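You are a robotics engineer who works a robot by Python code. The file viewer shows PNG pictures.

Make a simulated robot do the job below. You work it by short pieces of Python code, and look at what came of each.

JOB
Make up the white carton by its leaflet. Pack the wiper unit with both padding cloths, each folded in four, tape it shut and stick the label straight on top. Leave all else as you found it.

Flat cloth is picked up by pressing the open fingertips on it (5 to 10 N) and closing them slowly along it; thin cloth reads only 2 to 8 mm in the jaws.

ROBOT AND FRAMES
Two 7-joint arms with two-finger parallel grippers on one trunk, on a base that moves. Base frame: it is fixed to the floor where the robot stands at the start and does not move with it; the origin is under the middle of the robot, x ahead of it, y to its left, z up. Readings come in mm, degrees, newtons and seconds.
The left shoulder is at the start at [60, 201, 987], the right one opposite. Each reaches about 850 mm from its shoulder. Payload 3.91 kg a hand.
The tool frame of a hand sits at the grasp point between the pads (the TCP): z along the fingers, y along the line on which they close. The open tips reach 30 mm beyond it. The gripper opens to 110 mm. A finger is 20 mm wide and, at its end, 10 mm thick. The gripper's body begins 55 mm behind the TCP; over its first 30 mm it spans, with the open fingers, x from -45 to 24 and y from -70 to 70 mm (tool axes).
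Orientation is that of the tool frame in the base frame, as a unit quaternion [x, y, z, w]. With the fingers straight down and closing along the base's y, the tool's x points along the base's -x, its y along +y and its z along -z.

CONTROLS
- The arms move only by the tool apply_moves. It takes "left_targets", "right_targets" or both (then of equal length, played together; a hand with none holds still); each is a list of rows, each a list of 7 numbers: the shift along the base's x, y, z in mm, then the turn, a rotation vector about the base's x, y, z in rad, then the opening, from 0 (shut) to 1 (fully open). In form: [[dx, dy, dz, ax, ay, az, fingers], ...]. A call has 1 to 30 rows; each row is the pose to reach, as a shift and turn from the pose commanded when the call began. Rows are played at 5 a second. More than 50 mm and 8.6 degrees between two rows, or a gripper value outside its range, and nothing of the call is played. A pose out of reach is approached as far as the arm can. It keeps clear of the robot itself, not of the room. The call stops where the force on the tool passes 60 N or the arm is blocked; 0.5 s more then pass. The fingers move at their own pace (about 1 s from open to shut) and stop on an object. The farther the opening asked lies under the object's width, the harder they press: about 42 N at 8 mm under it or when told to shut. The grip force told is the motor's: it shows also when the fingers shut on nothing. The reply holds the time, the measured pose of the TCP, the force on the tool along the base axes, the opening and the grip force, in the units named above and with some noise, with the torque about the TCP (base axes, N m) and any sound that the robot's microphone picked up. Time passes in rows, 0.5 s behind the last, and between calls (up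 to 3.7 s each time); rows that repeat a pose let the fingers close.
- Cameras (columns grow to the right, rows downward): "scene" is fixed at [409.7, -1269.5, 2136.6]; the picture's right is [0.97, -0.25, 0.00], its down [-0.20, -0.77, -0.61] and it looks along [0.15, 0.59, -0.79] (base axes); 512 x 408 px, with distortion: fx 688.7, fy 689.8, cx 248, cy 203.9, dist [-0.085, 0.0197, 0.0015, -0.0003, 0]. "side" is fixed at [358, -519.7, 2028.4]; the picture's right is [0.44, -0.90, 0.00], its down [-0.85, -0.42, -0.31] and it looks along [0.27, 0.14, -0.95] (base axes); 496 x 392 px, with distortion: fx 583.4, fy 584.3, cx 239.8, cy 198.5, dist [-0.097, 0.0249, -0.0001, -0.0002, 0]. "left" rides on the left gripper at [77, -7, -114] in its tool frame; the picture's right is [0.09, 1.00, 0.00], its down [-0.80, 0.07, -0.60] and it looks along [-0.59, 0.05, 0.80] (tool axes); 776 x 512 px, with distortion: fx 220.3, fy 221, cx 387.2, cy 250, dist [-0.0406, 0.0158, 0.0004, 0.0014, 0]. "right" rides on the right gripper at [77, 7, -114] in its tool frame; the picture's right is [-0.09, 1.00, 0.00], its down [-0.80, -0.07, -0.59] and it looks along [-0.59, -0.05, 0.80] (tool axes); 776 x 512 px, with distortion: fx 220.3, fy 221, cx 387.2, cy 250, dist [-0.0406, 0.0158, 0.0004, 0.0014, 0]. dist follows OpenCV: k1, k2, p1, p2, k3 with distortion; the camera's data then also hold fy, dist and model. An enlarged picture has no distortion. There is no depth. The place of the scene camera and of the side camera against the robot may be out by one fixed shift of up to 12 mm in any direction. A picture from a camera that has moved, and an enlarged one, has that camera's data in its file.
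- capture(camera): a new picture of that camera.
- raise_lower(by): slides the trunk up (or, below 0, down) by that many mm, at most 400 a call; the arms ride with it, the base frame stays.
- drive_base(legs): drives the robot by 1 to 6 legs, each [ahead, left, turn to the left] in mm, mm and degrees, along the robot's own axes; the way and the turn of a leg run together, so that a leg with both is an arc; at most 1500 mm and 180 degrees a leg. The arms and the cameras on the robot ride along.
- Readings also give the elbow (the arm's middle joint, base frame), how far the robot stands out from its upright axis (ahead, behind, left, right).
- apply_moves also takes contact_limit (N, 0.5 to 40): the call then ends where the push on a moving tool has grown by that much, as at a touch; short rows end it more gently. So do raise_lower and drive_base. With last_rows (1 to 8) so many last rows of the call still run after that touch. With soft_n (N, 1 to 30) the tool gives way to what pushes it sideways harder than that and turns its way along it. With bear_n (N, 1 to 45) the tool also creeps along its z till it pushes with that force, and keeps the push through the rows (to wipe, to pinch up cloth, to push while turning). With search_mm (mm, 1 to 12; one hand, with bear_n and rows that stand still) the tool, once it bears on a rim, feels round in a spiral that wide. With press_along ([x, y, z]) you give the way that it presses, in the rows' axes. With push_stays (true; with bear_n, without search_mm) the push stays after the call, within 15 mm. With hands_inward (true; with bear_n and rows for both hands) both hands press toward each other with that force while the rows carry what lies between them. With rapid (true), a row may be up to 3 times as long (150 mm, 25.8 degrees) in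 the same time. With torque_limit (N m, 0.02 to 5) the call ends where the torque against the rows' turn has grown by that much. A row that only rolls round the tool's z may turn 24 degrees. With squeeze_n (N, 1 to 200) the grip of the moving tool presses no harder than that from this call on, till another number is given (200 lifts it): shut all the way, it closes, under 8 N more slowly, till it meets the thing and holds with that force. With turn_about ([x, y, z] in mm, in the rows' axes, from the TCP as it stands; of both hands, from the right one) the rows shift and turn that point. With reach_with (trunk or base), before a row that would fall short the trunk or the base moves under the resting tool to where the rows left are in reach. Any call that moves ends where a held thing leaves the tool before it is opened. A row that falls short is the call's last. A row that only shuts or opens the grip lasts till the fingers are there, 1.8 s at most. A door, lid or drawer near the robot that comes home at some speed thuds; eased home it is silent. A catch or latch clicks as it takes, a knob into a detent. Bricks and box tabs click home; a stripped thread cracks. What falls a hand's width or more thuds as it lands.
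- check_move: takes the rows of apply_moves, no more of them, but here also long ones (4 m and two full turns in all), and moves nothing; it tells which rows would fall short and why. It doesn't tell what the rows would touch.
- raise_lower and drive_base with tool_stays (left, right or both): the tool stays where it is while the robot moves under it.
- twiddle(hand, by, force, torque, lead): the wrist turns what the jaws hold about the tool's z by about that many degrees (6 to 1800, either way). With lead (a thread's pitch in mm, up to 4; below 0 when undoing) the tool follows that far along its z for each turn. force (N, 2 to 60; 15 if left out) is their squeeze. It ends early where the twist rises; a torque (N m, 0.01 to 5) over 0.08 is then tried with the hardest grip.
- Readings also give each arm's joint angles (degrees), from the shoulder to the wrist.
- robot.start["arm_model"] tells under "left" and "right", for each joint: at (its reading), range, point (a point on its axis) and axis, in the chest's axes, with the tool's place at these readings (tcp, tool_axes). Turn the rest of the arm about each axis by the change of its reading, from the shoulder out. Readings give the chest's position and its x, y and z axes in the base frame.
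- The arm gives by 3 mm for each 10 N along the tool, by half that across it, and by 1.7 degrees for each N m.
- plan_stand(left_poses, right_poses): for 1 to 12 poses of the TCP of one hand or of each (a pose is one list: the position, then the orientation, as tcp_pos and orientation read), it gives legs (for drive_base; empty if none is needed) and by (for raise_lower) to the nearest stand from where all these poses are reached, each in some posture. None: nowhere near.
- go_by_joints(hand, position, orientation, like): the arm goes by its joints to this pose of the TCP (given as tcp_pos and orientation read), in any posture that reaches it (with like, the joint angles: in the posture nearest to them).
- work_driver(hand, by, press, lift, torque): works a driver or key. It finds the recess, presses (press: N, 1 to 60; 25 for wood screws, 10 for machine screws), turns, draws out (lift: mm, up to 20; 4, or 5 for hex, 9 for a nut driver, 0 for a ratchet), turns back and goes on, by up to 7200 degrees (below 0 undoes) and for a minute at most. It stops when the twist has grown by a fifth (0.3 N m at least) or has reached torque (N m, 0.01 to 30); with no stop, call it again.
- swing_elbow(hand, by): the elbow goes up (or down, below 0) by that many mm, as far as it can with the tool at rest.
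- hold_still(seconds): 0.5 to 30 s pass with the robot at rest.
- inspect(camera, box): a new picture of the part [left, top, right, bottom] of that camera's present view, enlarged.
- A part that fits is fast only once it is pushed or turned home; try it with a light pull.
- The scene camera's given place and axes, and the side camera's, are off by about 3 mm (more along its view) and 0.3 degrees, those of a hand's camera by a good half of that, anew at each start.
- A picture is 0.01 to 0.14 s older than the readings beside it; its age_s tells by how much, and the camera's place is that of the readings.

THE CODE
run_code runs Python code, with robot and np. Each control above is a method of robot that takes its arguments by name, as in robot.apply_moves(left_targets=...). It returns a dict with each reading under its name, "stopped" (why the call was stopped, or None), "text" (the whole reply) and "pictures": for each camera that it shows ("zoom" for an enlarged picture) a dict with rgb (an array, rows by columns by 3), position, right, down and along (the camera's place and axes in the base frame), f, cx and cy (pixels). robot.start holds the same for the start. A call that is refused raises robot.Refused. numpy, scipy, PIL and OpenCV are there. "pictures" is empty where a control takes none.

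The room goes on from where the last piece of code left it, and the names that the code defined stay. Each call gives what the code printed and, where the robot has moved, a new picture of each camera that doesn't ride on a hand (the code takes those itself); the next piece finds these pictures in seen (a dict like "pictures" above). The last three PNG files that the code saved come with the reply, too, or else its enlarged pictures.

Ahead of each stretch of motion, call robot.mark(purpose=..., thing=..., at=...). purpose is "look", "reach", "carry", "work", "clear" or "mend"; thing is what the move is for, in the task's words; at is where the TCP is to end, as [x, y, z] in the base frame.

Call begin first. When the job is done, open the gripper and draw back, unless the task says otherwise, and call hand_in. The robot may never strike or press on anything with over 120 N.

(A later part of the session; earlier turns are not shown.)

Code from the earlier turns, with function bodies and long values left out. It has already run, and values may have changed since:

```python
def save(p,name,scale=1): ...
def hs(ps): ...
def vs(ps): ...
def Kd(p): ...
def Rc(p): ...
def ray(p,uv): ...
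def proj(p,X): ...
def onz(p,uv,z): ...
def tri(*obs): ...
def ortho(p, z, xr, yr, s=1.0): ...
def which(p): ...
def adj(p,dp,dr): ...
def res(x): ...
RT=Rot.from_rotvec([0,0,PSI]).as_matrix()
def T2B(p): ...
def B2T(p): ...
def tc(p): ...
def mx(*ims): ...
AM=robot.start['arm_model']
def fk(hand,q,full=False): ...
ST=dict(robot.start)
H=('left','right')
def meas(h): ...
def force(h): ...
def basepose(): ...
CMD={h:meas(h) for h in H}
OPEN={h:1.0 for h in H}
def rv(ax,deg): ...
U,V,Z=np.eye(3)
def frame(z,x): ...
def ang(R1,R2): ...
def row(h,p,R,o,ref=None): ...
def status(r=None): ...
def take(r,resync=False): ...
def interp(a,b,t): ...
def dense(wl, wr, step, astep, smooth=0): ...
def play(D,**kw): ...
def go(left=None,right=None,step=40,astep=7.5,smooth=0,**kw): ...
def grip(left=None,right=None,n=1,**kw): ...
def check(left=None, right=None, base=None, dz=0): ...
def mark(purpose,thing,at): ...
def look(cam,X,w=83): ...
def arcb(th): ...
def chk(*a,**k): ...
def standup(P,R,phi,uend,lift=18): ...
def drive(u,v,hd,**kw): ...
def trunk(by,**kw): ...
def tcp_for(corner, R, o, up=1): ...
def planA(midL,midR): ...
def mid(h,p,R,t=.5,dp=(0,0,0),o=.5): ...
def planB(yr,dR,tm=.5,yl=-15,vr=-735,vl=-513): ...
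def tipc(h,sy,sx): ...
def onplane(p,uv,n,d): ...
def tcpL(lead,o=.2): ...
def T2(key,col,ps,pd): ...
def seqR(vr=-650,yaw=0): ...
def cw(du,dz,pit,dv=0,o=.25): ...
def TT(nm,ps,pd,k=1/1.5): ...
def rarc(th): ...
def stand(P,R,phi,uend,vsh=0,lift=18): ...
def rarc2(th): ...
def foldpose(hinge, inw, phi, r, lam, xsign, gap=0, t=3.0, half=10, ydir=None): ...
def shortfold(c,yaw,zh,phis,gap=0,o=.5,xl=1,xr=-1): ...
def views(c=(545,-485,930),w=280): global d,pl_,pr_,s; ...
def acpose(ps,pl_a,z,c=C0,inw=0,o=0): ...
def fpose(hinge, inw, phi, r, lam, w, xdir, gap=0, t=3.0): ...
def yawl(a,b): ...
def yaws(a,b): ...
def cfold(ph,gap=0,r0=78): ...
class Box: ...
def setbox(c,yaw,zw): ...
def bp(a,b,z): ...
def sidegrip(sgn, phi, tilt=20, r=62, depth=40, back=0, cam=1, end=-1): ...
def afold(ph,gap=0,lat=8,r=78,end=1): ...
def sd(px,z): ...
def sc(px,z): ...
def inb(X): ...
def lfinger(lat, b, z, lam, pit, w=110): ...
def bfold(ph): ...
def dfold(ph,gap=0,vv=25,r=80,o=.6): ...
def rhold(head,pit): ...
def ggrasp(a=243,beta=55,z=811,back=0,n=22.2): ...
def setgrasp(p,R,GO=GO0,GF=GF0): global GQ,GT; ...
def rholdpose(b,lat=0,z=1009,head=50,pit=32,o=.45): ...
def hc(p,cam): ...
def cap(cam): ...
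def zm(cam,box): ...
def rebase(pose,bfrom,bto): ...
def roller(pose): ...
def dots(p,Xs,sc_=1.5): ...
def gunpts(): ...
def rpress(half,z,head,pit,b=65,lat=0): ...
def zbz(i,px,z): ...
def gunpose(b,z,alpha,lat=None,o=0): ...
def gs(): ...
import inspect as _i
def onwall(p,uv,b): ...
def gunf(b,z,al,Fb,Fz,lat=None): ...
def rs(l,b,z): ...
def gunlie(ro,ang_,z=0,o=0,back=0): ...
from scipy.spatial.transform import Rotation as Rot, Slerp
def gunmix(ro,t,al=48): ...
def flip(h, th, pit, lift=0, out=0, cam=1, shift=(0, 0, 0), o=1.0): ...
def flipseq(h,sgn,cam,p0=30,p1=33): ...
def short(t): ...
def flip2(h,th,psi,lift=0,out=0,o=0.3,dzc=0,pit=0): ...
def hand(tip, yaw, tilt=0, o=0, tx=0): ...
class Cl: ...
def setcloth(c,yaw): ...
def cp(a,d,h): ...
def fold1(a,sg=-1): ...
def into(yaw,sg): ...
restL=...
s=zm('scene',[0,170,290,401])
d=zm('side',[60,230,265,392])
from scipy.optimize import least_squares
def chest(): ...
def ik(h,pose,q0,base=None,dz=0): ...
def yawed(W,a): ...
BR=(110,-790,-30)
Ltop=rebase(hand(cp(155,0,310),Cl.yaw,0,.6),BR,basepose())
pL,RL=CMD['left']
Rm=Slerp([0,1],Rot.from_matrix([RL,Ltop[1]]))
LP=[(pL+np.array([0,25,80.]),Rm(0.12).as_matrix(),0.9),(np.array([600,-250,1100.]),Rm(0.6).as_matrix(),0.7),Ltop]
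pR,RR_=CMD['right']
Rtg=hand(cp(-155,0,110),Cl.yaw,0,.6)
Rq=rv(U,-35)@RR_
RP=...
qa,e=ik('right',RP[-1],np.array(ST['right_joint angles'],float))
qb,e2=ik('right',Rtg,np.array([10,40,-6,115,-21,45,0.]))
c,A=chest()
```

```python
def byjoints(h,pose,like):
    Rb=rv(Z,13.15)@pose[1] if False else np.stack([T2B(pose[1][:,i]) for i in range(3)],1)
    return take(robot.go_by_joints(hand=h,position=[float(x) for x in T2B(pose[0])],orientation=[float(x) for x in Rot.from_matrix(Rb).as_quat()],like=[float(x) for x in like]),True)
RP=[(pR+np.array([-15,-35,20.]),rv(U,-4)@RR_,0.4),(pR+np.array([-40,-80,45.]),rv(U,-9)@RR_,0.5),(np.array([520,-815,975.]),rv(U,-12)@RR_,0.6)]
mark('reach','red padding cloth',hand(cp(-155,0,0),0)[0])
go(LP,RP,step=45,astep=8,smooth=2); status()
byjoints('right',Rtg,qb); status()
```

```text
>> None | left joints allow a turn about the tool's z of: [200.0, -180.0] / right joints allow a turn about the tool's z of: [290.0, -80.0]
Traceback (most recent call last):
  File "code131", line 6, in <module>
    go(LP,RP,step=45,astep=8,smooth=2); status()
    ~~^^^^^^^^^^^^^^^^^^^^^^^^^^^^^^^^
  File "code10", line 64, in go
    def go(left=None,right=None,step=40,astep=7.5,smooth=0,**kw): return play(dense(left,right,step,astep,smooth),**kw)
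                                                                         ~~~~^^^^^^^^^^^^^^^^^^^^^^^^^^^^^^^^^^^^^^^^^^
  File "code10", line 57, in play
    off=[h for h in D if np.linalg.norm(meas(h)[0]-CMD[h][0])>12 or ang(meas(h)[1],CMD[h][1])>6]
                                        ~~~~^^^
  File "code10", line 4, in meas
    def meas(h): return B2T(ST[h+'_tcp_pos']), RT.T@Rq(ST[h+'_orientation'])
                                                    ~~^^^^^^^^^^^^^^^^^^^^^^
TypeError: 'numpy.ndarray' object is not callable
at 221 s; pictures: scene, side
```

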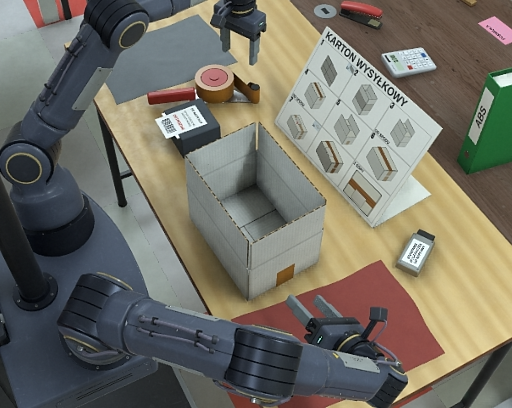

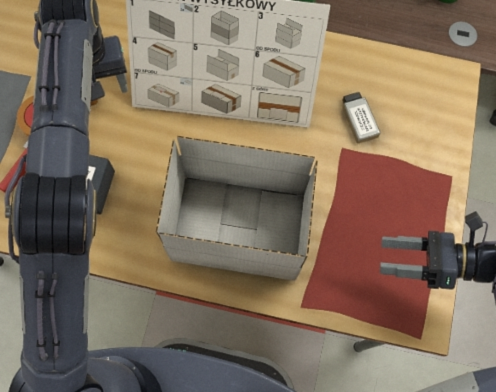

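```python
def Rq(q): return Rot.from_quat(q).as_matrix()
import types,ast,textwrap
for nm,fn in list(globals().items()):
    if isinstance(fn,types.FunctionType) and fn.__globals__ is globals():
        try: tr=ast.parse(textwrap.dedent(_i.getsource(fn)))
        except Exception: continue
        loc=set(fn.__code__.co_varnames)
        for n_ in ast.walk(tr):
            if isinstance(n_,ast.Call) and isinstance(n_.func,ast.Name) and n_.func.id in globals() and n_.func.id not in loc and not callable(globals()[n_.func.id]): print('broken',nm,n_.func.id)
status(); print(RT)
if np.linalg.norm(meas('right')[0]-RP[-1][0])<5:
    byjoints('right',Rtg,qb); status()
```

```text
left: p[ 668.5 -228.3 1119. ] z[-0.0, 0.01, -1.0] x[-0.9, -0.45, -0.0] w 65.8 g 0.1 F[-0.1  0.1  0.1] M[-0.01, -0.01, -0.01] q[-23, 45, -52, 59, 14, 83, 9] err [ 1.4  0.3 -0.5] 0.4
right: p[ 520.1 -815.1  975.1] z[-0.09, 0.97, -0.21] x[0.58, 0.22, 0.79] w 66.2 g 0.0 F[0.7 0.7 0.3] M[-0.04, 0.02, 0.13] q[48, 51, 16, 81, -151, -92, -101] err [ 0.1 -0.1  0.1] 0.6
base [  89.2 -517.6   -0.2] chest z 1108.1 t 221.3
[[ 1.  -0.2  0. ]
 [ 0.2  1.   0. ]
 [ 0.   0.   1. ]]
left: p[ 668.  -227.9 1119.2] z[-0.0, 0.0, -1.0] x[-0.9, -0.45, 0.0] w 65.8 g 0.1 F[-0.1  0.  -0.3] M[-0.0, -0.01, -0.01] q[-23, 45, -52, 59, 14, 83, 9] err [0. 0. 0.] 0.0
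right: p[ 445.6 -808.   919.9] z[0.0, 0.0, -1.0] x[-1.0, 0.06, -0.0] w 66.2 g 0.0 F[-0.1  0.1  0. ] M[-0.01, -0.03, 0.01] q[4, 24, -12, 124, -29, 30, 12] err [0. 0. 0.] 0.0
base [  89.2 -517.6   -0.2] chest z 1107.7 t 224.7
at 225 s; pictures: scene, side
```

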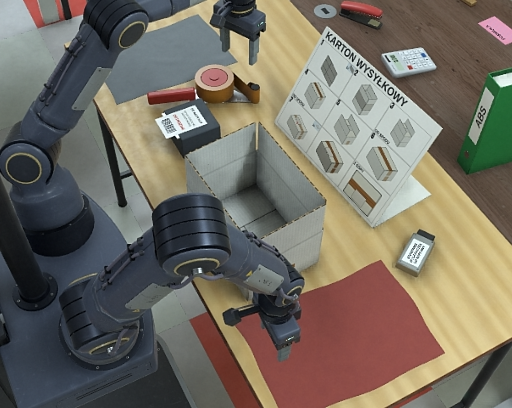

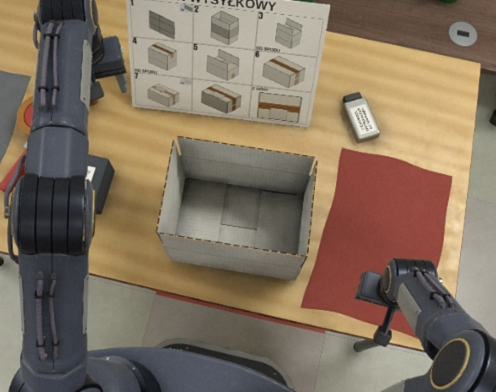

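```python
mark('reach','red padding cloth',hand(cp(155,0,0),0)[0])
drive(*BR,tool_stays='right'); status()
print(short(chk(fold1(155),fold1(-155))))
```

```text
left: p[ 758.1 -813.6 1119.2] z[0.0, 0.01, -1.0] x[-1.0, 0.05, -0.0] w 65.8 g 0.1 F[ 0.   0.2 -0.1] M[-0.02, 0.0, 0.0] q[-23, 45, -52, 59, 14, 83, 9] err [0. 0. 0.] 0.0
right: p[ 448.  -800.8  919.6] z[-0.0, -0.0, -1.0] x[-1.0, 0.05, 0.0] w 66.2 g 0.1 F[ 0.1 -0.   0.2] M[0.01, 0.01, 0.0] q[-51, 58, 5, 99, -23, 43, 47] err [0. 0. 0.] 0.0
base [ 119.  -781.8  -29.6] chest z 1107.7 t 230.7
OK
at 231 s; pictures: scene, side
```

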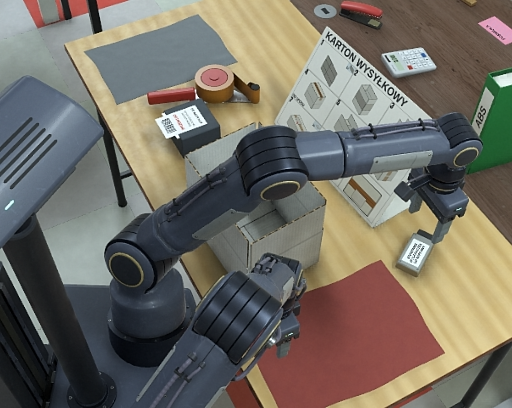

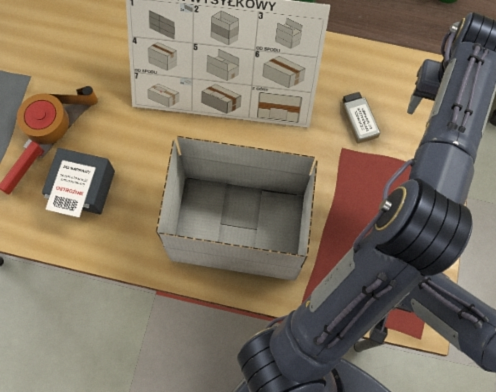

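```python
go([hand(cp(155,0,25),Cl.yaw,0,.6)],[hand(cp(-155,0,25),Cl.yaw,0,.6)],step=40); status(); print(B2T(ST['left_elbow']),B2T(ST['right_elbow']))
pl_,pr_=cap('left'),cap('right'); save(hs([pl_,pr_]),'b.png')
save(hs([ortho(pl_,780,(380,900),(-1050,-600),1.2),ortho(pr_,780,(380,900),(-1050,-600),1.2)]),'a.png')
```

```text
>> None | left joints allow a turn about the tool's z of: [220.0, -90.0] / right joints allow a turn about the tool's z of: [170.0, -250.0]
left: p[ 754.9 -827.   834.8] z[0.0, 0.0, -1.0] x[-1.0, 0.06, -0.0] w 65.8 g 0.1 F[ 0.1 -0.3 -0.1] M[0.05, 0.01, -0.01] q[-12, 67, -41, 72, 23, 47, 4] err [-0.2 -1.2  0.3] 0.3
right: p[ 445.6 -808.6  834.8] z[-0.0, -0.0, -1.0] x[-1.0, 0.05, 0.0] w 66.2 g 0.0 F[-0.1  0.1  0.2] M[-0.02, -0.03, 0.0] q[-51, 68, 1, 99, -26, 31, 49] err [-0.  -0.6  0.3] 0.4
base [ 119.  -781.7  -29.6] chest z 1107.1 t 233.4
[ 524.2 -798.2 1253. ] [ 331.6 -923.7 1308. ]
at 233 s; pictures: scene, side, b.png, a.png
```

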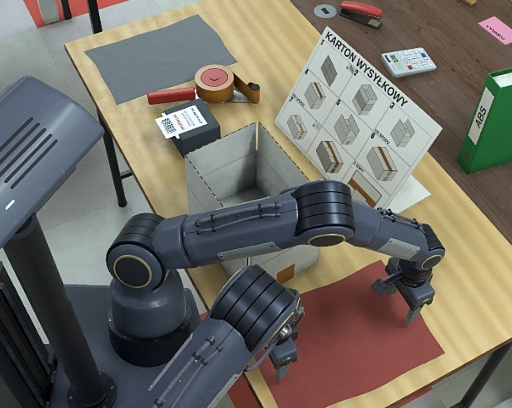

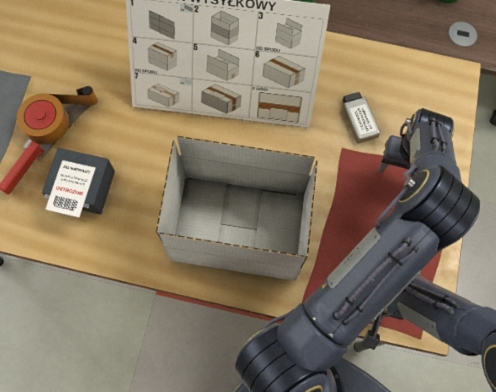

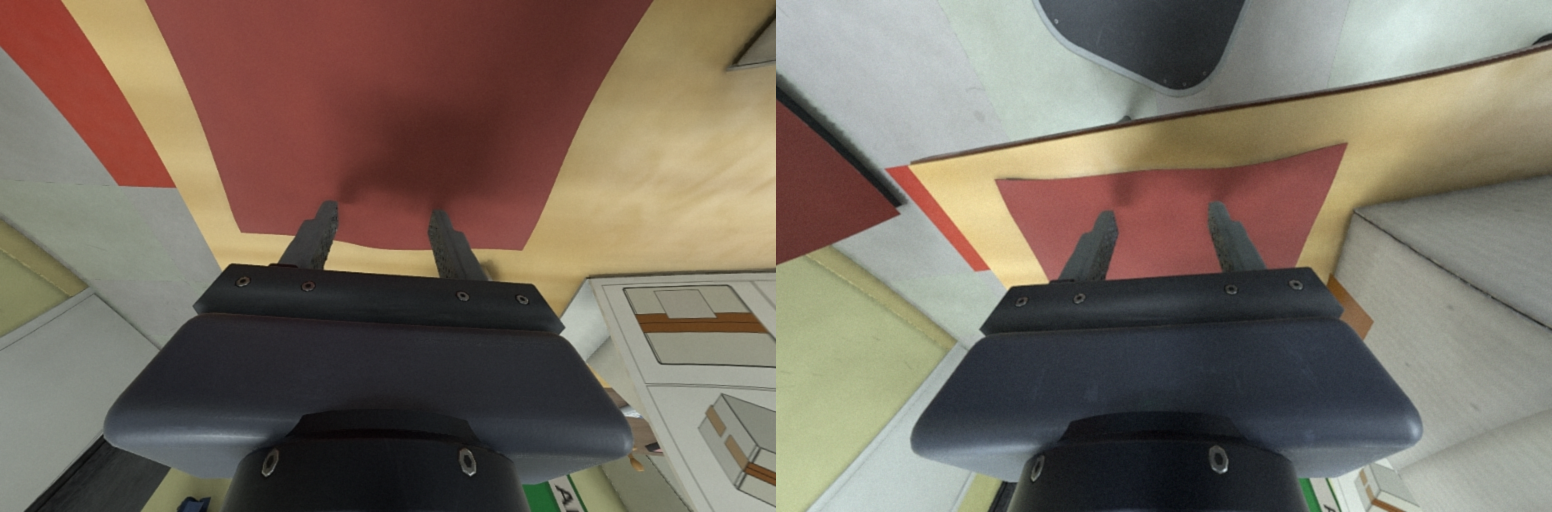

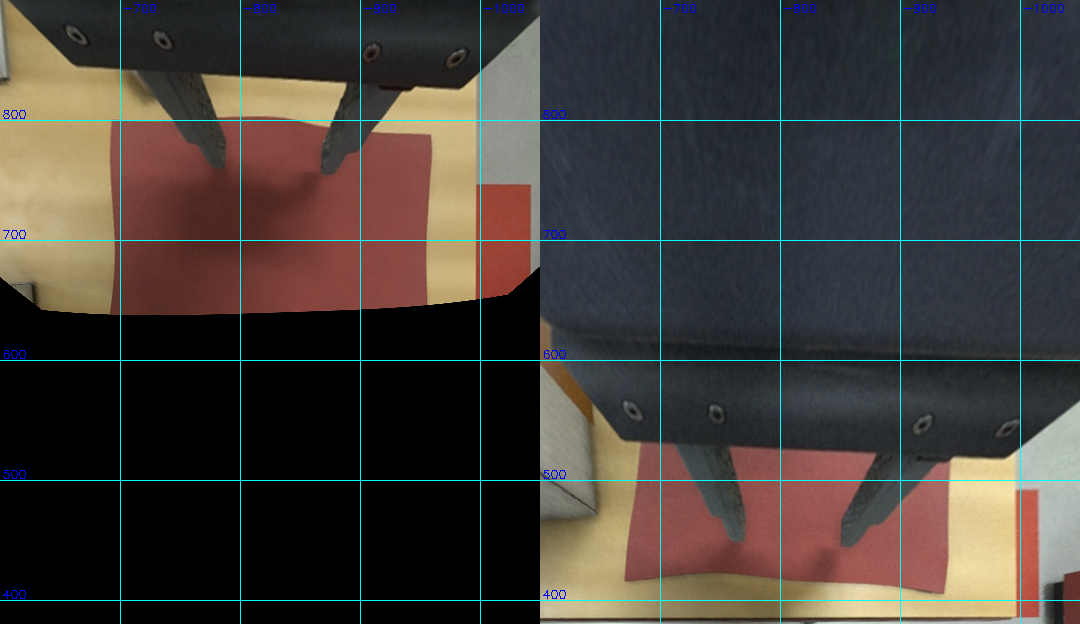

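```python
def pinch(hands,o,N=7,n0=4,steps=9):
    args={h+'_targets':[[0,0,0,0,0,0,o]]*n0+[[0,0,0,0,0,0,float(x)] for x in np.linspace(o,0,steps+1)[1:]]+[[0,0,0,0,0,0,0]]*2 for h in hands}
    r=take(robot.apply_moves(**args,bear_n=N),True)
    for h in hands: OPEN[h]=0
    return r
go([hand(cp(155,0.8,-1.5),Cl.yaw,0,.6)],[hand(cp(-155,0.6,-1.5),Cl.yaw,0,.6)],step=10); status()
mark('work','pinch up the red cloth along its midline',meas('left')[0])
r=pinch(H,.6); status()
views((600,-817,800),200)
```

```text
>> None | left joints allow a turn about the tool's z of: [220.0, -90.0] / right joints allow a turn about the tool's z of: [180.0, -250.0]
left: p[ 755.  -826.8  811.4] z[0.01, -0.0, -1.0] x[-1.0, 0.06, -0.01] w 65.8 g 0.0 F[-0.2  0.8  4.7] M[-0.07, 0.01, -0.01] q[-10, 70, -39, 71, 24, 45, 4] err [-0.2 -1.8  3.4] 0.4
right: p[ 445.3 -807.6  812. ] z[0.0, -0.0, -1.0] x[-1.0, 0.06, -0.0] w 66.0 g 0.0 F[-0.8 -2.  10.7] M[0.15, 0.1, 0.08] q[-51, 72, -1, 98, -26, 28, 50] err [-0.3 -0.2  4. ] 0.2
base [ 119.  -781.7  -29.6] chest z 1107.5 t 234.5
>> None | left joints allow a turn about the tool's z of: [220.0, -100.0] / right joints allow a turn about the tool's z of: [180.0, -250.0]
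left: p[ 755.2 -827.   811.4] z[0.0, 0.0, -1.0] x[-1.0, 0.06, 0.0] w 2.5 g 41.7 F[-1.1 -0.2  7.3] M[-0.01, 0.0, -0.02] q[-10, 70, -39, 70, 23, 45, 4] err [0. 0. 0.] 0.0
right: p[ 446.3 -808.4  812.1] z[0.0, -0.0, -1.0] x[-1.0, 0.06, -0.0] w 2.3 g 31.7 F[ 0.2 -0.3  4.4] M[-0.01, 0.05, 0.0] q[-51, 72, -1, 98, -26, 28, 49] err [0. 0. 0.] 0.0
base [ 119.  -781.7  -29.6] chest z 1107.1 t 239.8
at 240 s; pictures: scene, side, a.png, b.png
```

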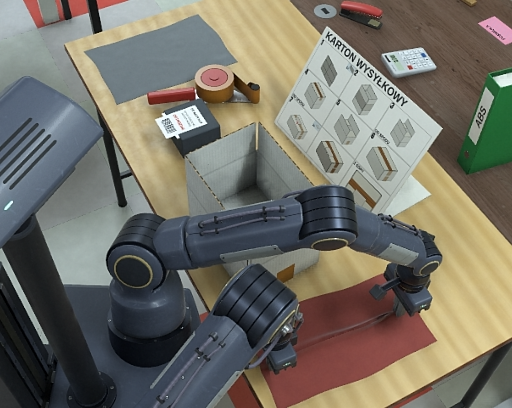

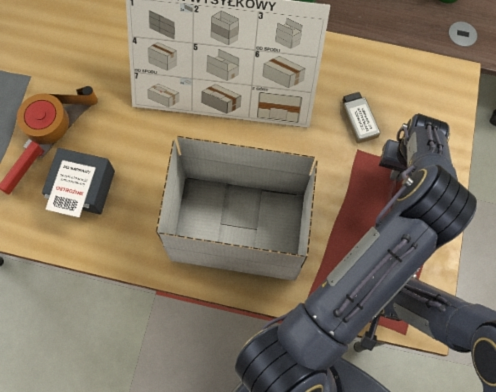

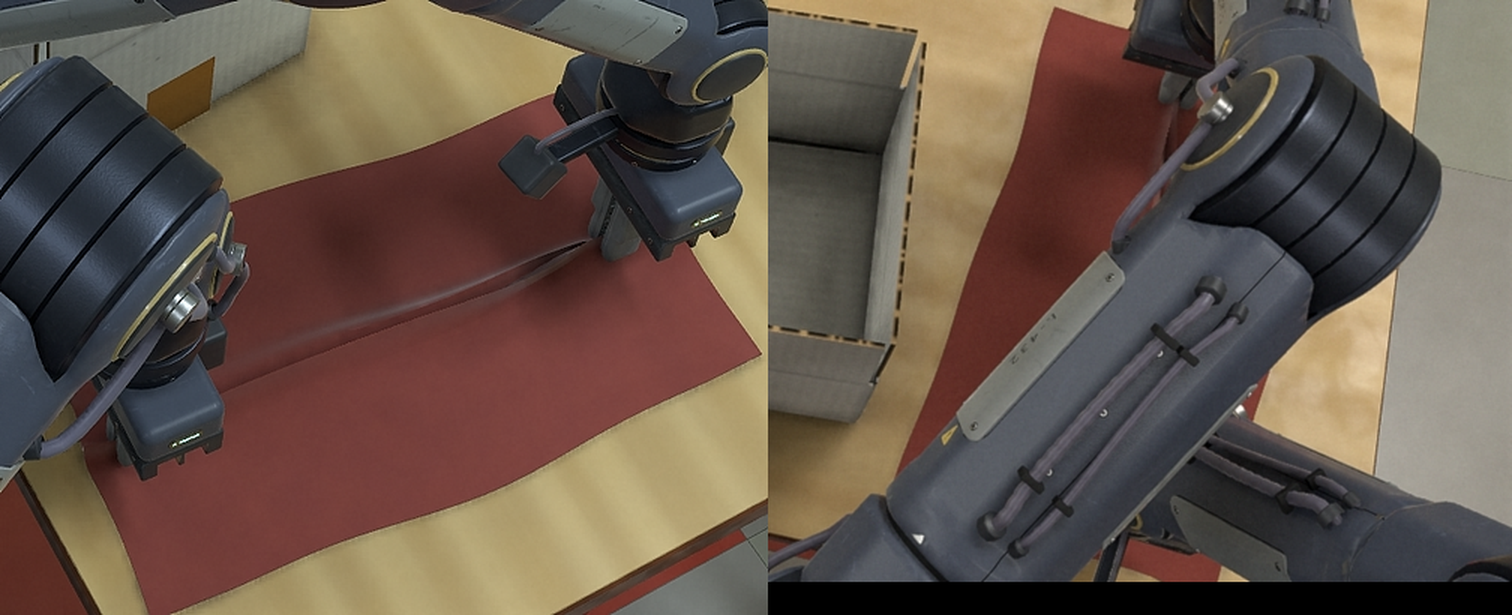

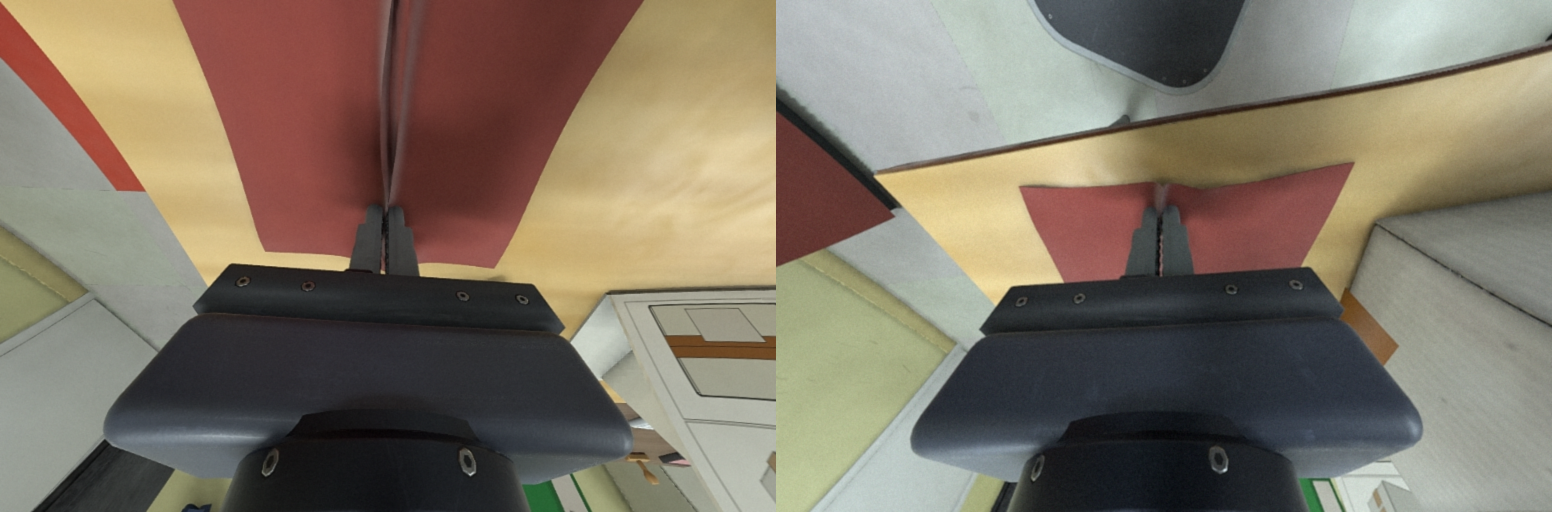

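```python
def inc(X): X=np.array(X)-Cl.c; return np.round([X@Cl.u,X@Cl.v,X[2]],1)
print([inc(onz(pl_,px,780.5)) for px in ((265,251),(495,267),(232,160),(548,160))],[inc(onz(pr_,(px[0]-776,px[1]),780.5)) for px in ((1020,186),(1354,162))])
mark('work','fold the red cloth lengthwise',hand(cp(155,-85,18),0)[0])
go([hand(cp(155,3,30),Cl.yaw),hand(cp(155,35,128),Cl.yaw)],[hand(cp(-155,3,30),Cl.yaw),hand(cp(-155,35,128),Cl.yaw)],step=16,smooth=1); status()
for h in H: CMD[h]=meas(h)
views((600,-800,830),200)
```

```text
[array([195.5, -98.8,   1. ]), array([197. ,  99.6,   1. ]), array([ 122.5, -102.5,    1. ]), array([106.1, 100.6,   1. ])] [array([-187. ,  -94.9,    1. ]), array([-183.8,  128.1,    1. ])]
>> None | left joints allow a turn about the tool's z of: [210.0, -30.0] / right joints allow a turn about the tool's z of: [110.0, -250.0]
left: p[ 757.  -789.8  934. ] z[-0.0, 0.0, -1.0] x[-1.0, 0.06, 0.0] w 2.5 g 42.7 F[-1.4  0.2 -0.4] M[-0.01, 0.01, -0.04] q[-14, 54, -44, 76, 18, 56, 3] err [-0.2  1.1 -3.5] 0.1
right: p[ 446.9 -772.5  935.8] z[0.0, -0.0, -1.0] x[-1.0, 0.06, -0.0] w 2.3 g 31.7 F[ 1.2  0.4 -0.1] M[-0.04, -0.04, 0.0] q[-55, 57, 5, 96, -20, 46, 49] err [-0.8  0.5 -1.7] 0.1
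base [ 119.  -781.7  -29.6] chest z 1107.1 t 242.1
at 243 s; pictures: scene, side, a.png, b.png
```

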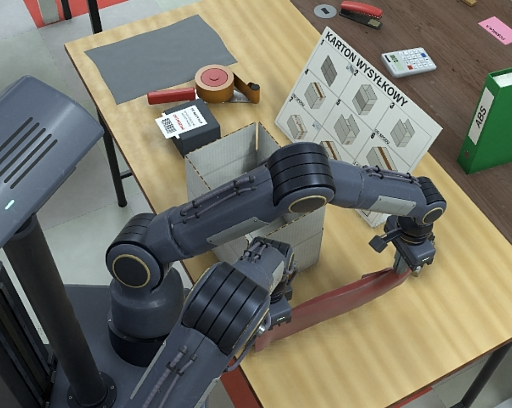

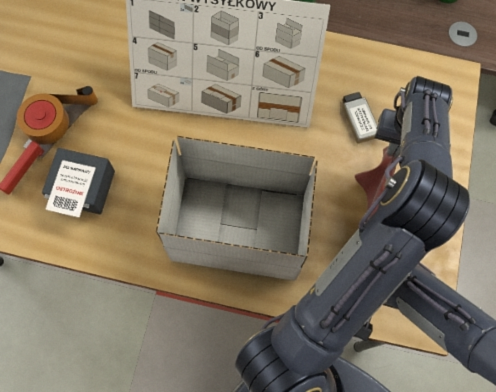

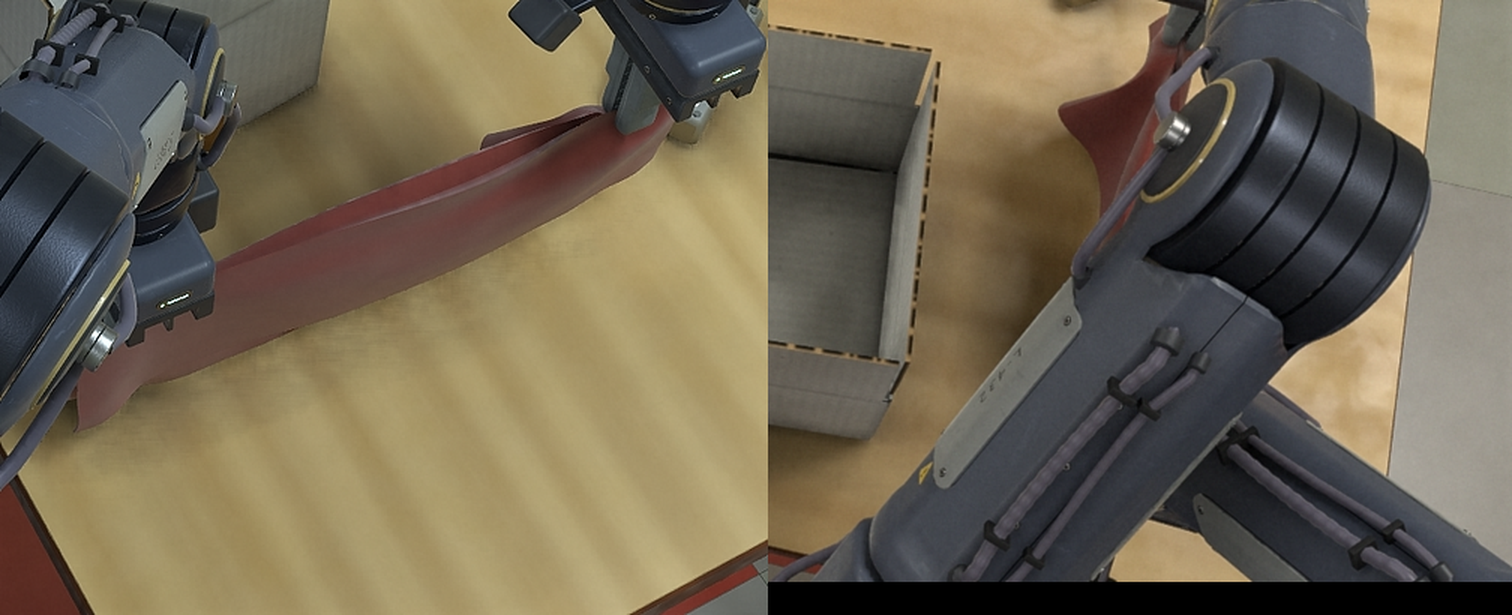

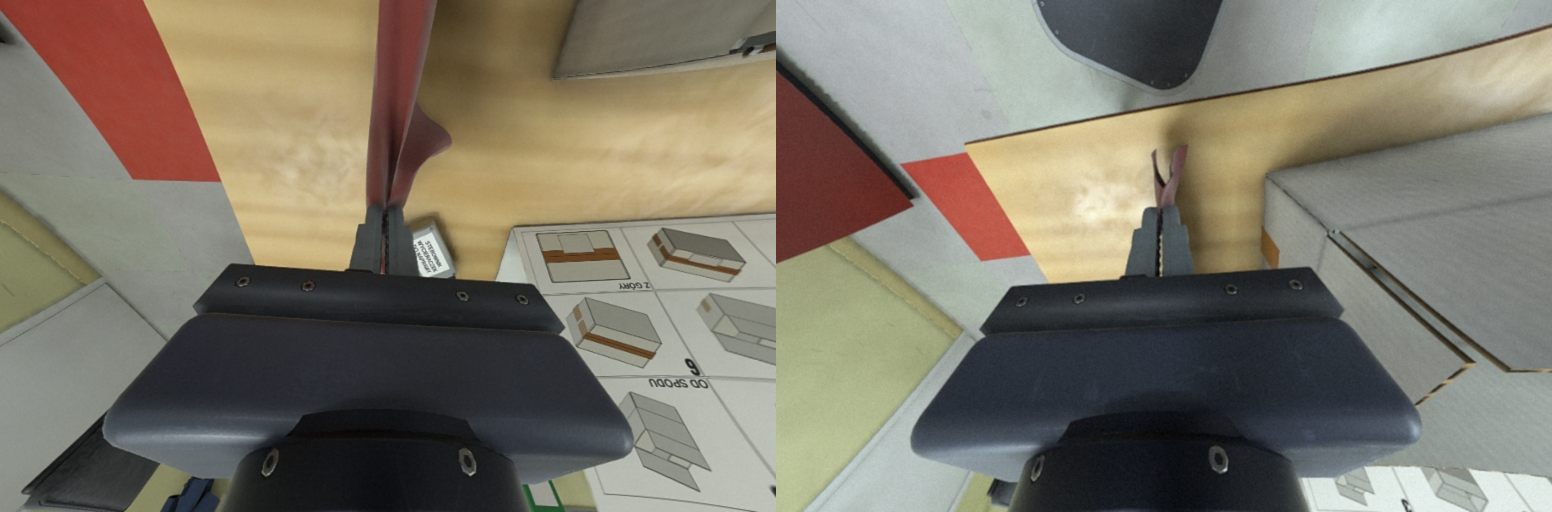

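```python
def lay(a,dd=0): return [hand(cp(a,d_+dd,h_),Cl.yaw,t_,0) for d_,h_,t_ in ((10,97,7),(-20,64,15),(-55,36,23),(-88,19,29),(-102,14,30))]
aL,aR=inc(meas('left')[0])[0],inc(meas('right')[0])[0]; print(aL,aR)
WL,WR=lay(aL-0.7),lay(aR+0.7)
def off(w,back,up_,o): return (w[0]-back*w[1][:,2]+up_*Z,w[1],o)
EL=[off(WL[-1],0,3,.22),off(WL[-1],0,3,.22),off(WL[-1],45,5,.3)]; ER=[off(WR[-1],0,3,.22),off(WR[-1],0,3,.22),off(WR[-1],45,5,.3)]
t=short(chk(WL+EL,WR+ER)); print(t)
if t=='OK':
    go(WL,WR,step=14,astep=4,smooth=1); status()
    views((600,-860,800),200)
```

```text
154.7 -155.8
OK
>> None | left joints allow a turn about the tool's z of: [210.0, -140.0] / right joints allow a turn about the tool's z of: [240.0, -220.0]
left: p[ 747.2 -943.   819.5] z[0.03, 0.49, -0.87] x[-1.0, 0.05, -0.0] w 2.5 g 42.4 F[-0.6  0.1 -0.2] M[-0.04, -0.0, -0.01] q[-17, 95, -52, 26, 10, 85, 35] err [-0.3 -0.4  0. ] 0.4
right: p[ 439.  -925.2  818.5] z[0.02, 0.5, -0.87] x[-1.0, 0.05, 0.0] w 2.3 g 32.2 F[0.7 0.5 0.4] M[-0.13, 0.02, 0.04] q[0, 66, 20, 108, -25, 22, 10] err [ 0.2 -0.5 -1. ] 0.4
base [ 119.  -781.7  -29.6] chest z 1107.2 t 247.2
at 247 s; pictures: scene, side, a.png, b.png
```

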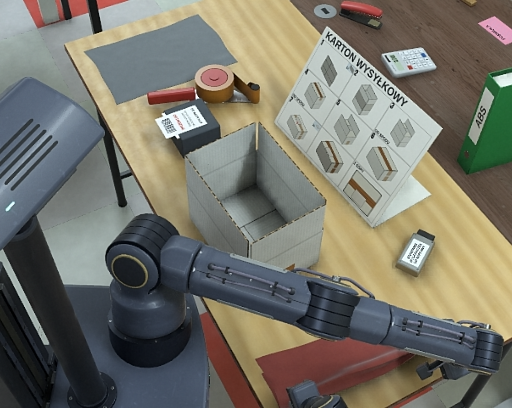

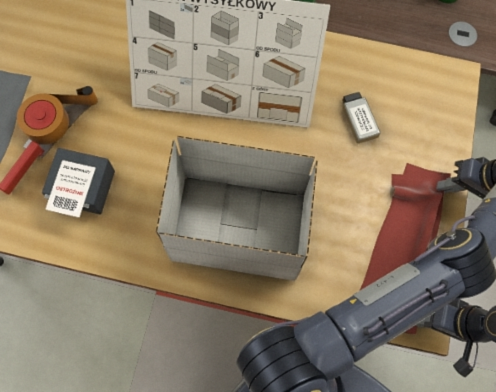

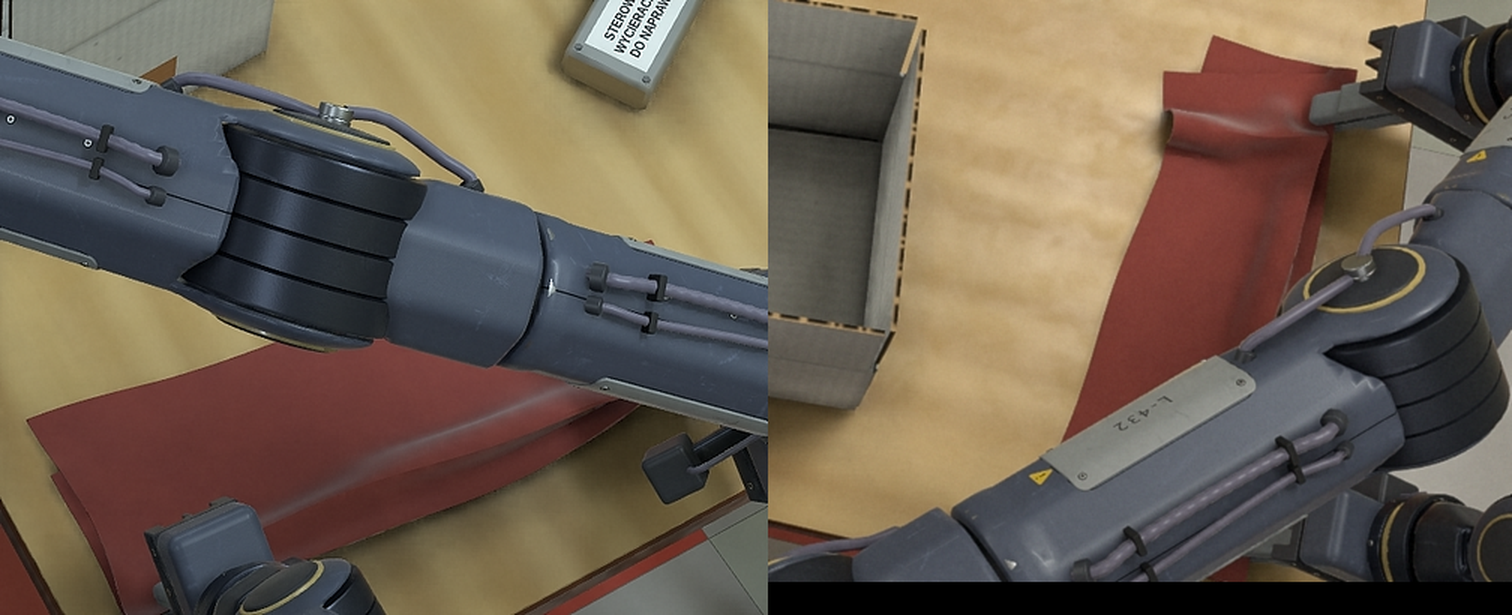

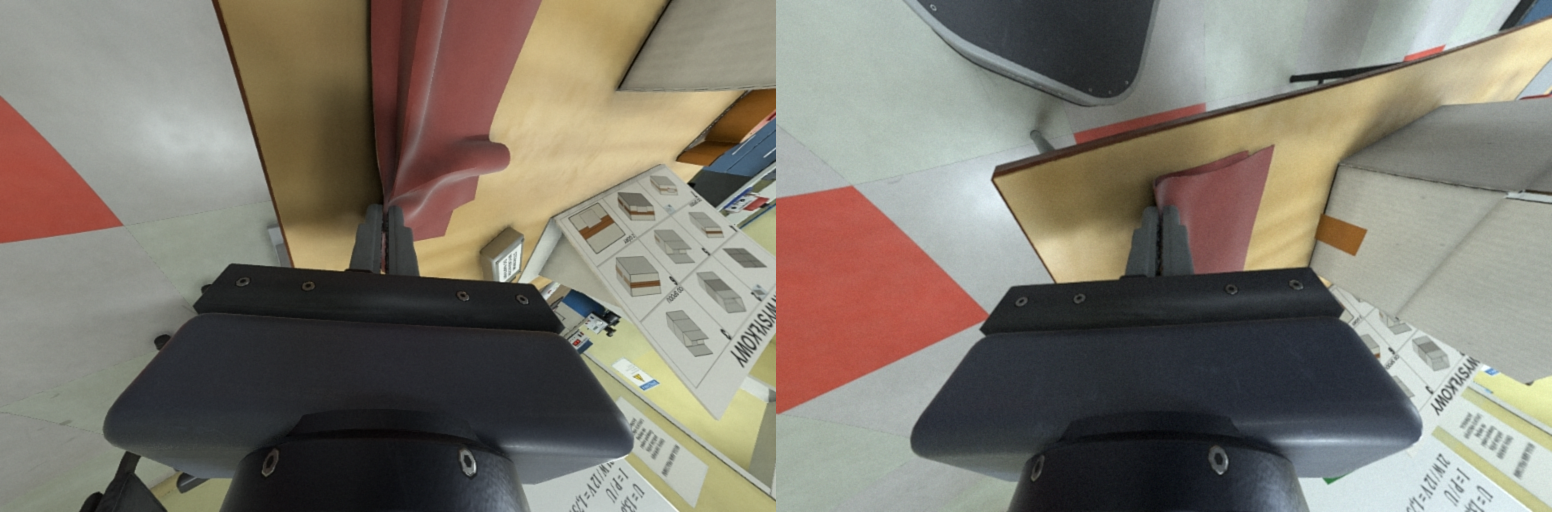

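```python
mark('clear','red padding cloth',hand(cp(155,-60,110),0)[0])
EL+=[hand(cp(150,-105,110),Cl.yaw,12,.4)]; ER+=[hand(cp(-150,-105,110),Cl.yaw,12,.4)]
go(EL[:2],ER[:2],step=25); go(EL[2:],ER[2:],step=25,smooth=2); status()
views((600,-880,790),190)
```

```text
>> None | left joints allow a turn about the tool's z of: [210.0, -140.0] / right joints allow a turn about the tool's z of: [240.0, -220.0]
>> None | left joints allow a turn about the tool's z of: [220.0, -140.0] / right joints allow a turn about the tool's z of: [220.0, -230.0]
left: p[ 743.7 -936.4  918.5] z[0.01, 0.2, -0.98] x[-1.0, 0.06, -0.0] w 43.7 g 0.0 F[ 0.2  0.6 -0.6] M[-0.04, 0.03, 0.01] q[-24, 73, -47, 53, 15, 71, 25] err [-0.1  0.1 -0.3] 0.3
right: p[ 444.4 -919.5  918.1] z[0.01, 0.2, -0.98] x[-1.0, 0.06, 0.0] w 44.2 g 0.0 F[0.2 0.6 0.2] M[-0.06, 0.01, 0.02] q[-22, 48, 13, 110, -27, 35, 30] err [ 0.1 -0.2 -0.7] 0.3
base [ 119.  -781.6  -29.6] chest z 1107.5 t 249.8
at 250 s; pictures: scene, side, a.png, b.png
```

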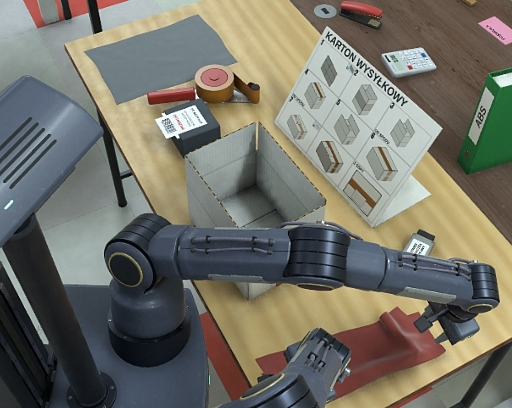

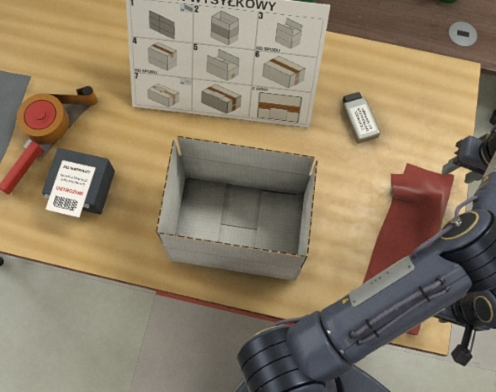

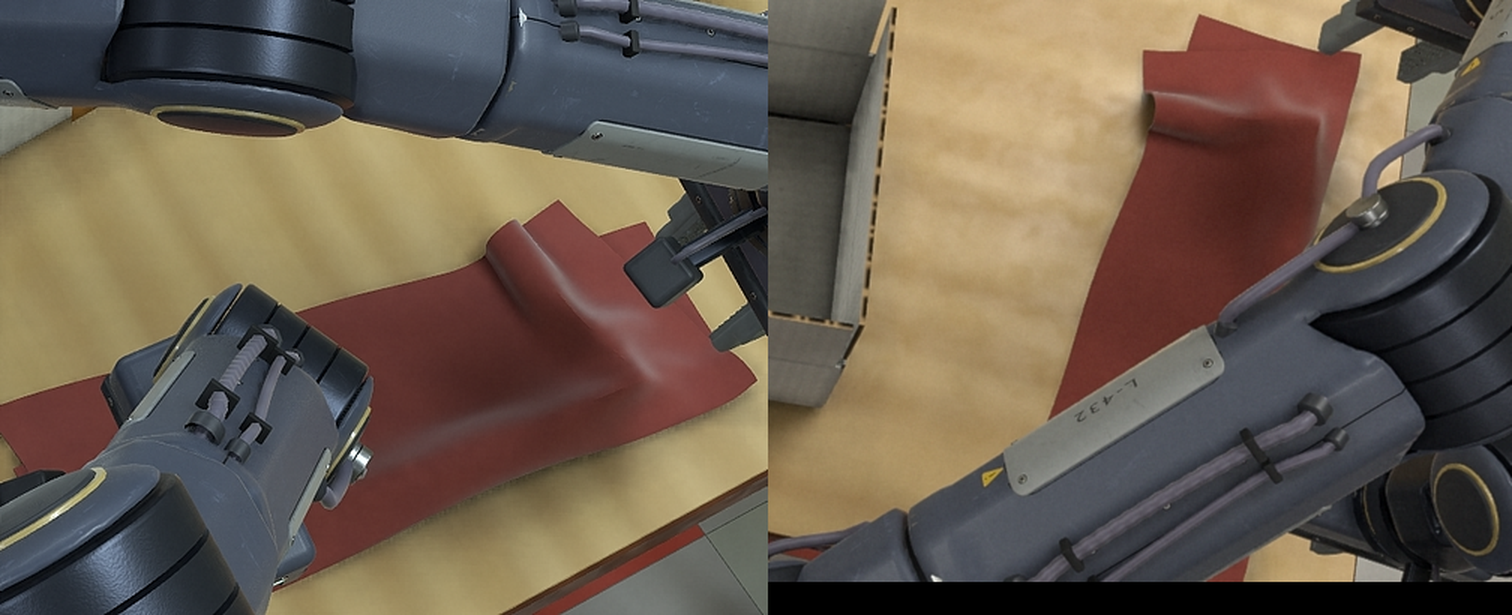

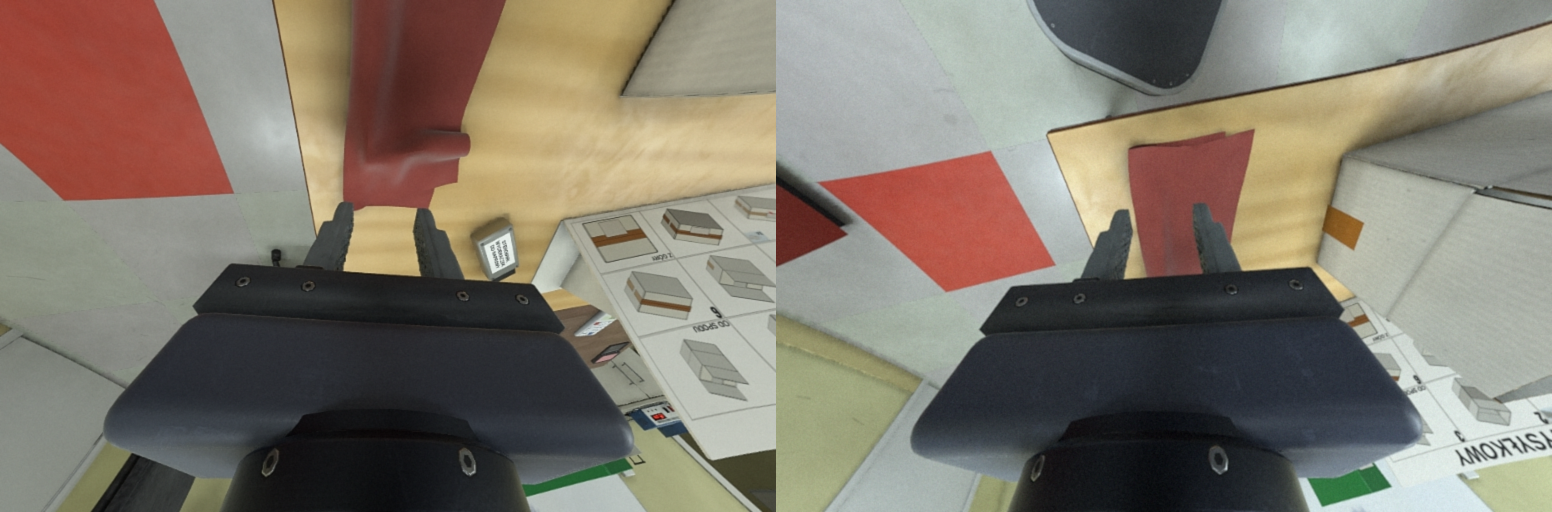

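```python
zl_=zm('left',[280,0,540,230]); zr_=zm('right',[290,90,550,280])
rng=((370,840),(-1020,-740))
save(hs([ortho(x,781,*rng,1.35) for x in (zl_,zr_,s,d)]),'a.png')
for nm,px in dict(topFar=(1143,51),botFar=(1198,15),creaseFar=(1360,54),edgeMid=(1085,310),waveA=(1146,96),waveB=(1144,150)).items(): print(nm,sd(px,781))
for nm,px in dict(topNear=(1255,129),botNear=(1224,132),creaseNear=(1129,150)).items(): print(nm,onz(pr_,(px[0]-776,px[1]),781))
```

```text
topFar [ 758.7 -817.   781. ]
botFar [ 793.2 -849.9  781. ]
creaseFar [ 789.6 -961.5  781. ]
edgeMid [ 571.2 -806.4  781. ]
waveA [ 726.9 -823.7  781. ]
waveB [ 688.6 -828.   781. ]
topNear [ 419.2 -778.3  781. ]
botNear [ 416.2 -815.5  781. ]
creaseNear [ 415.1 -921.7  781. ]
at 250 s; pictures: a.png
```

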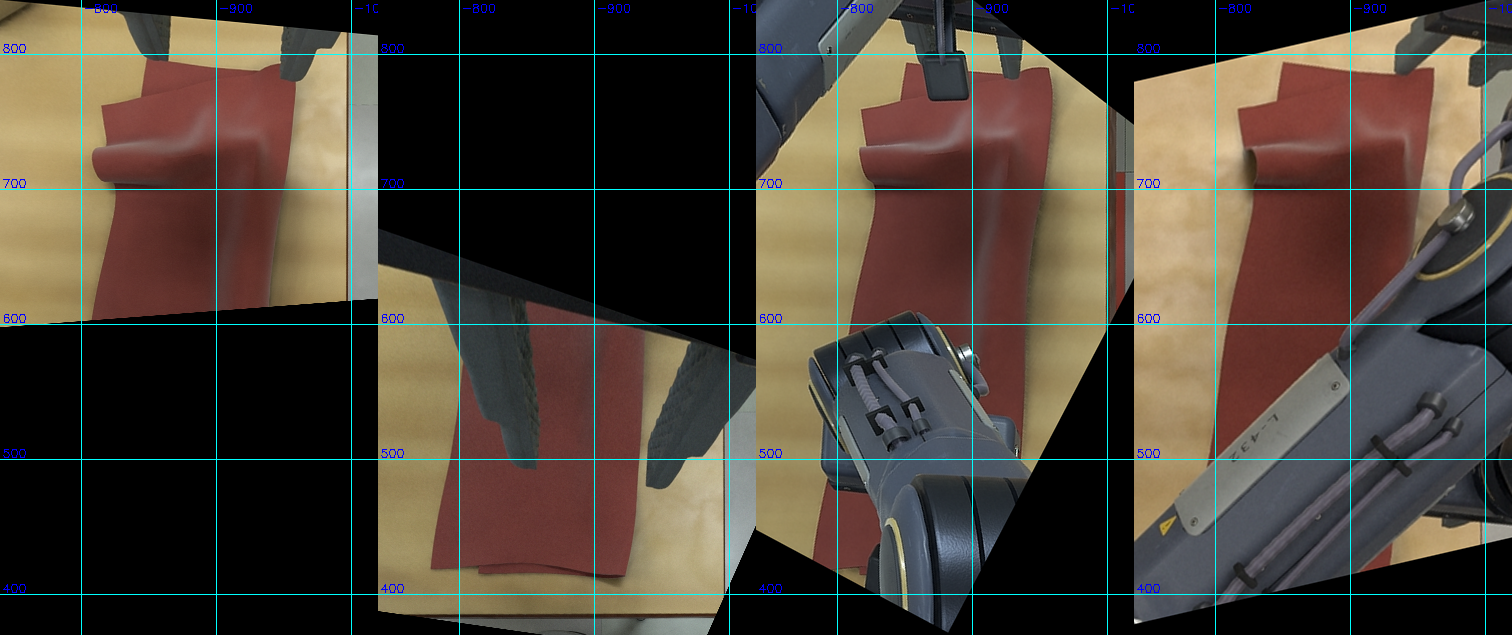

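```python
z1=look('side',(715,-840,790),42); z2=look('scene',(715,-835,790),42); save(hs([z2,z1]),'a.png',1.5)
z3=zm('left',[335,110,485,210]); save(z3,'b.png',1.6)
z4=zm('right',[345,110,495,210]); save(z4,'c.png',1.6)
```

```text
at 250 s; pictures: a.png, b.png, c.png
```

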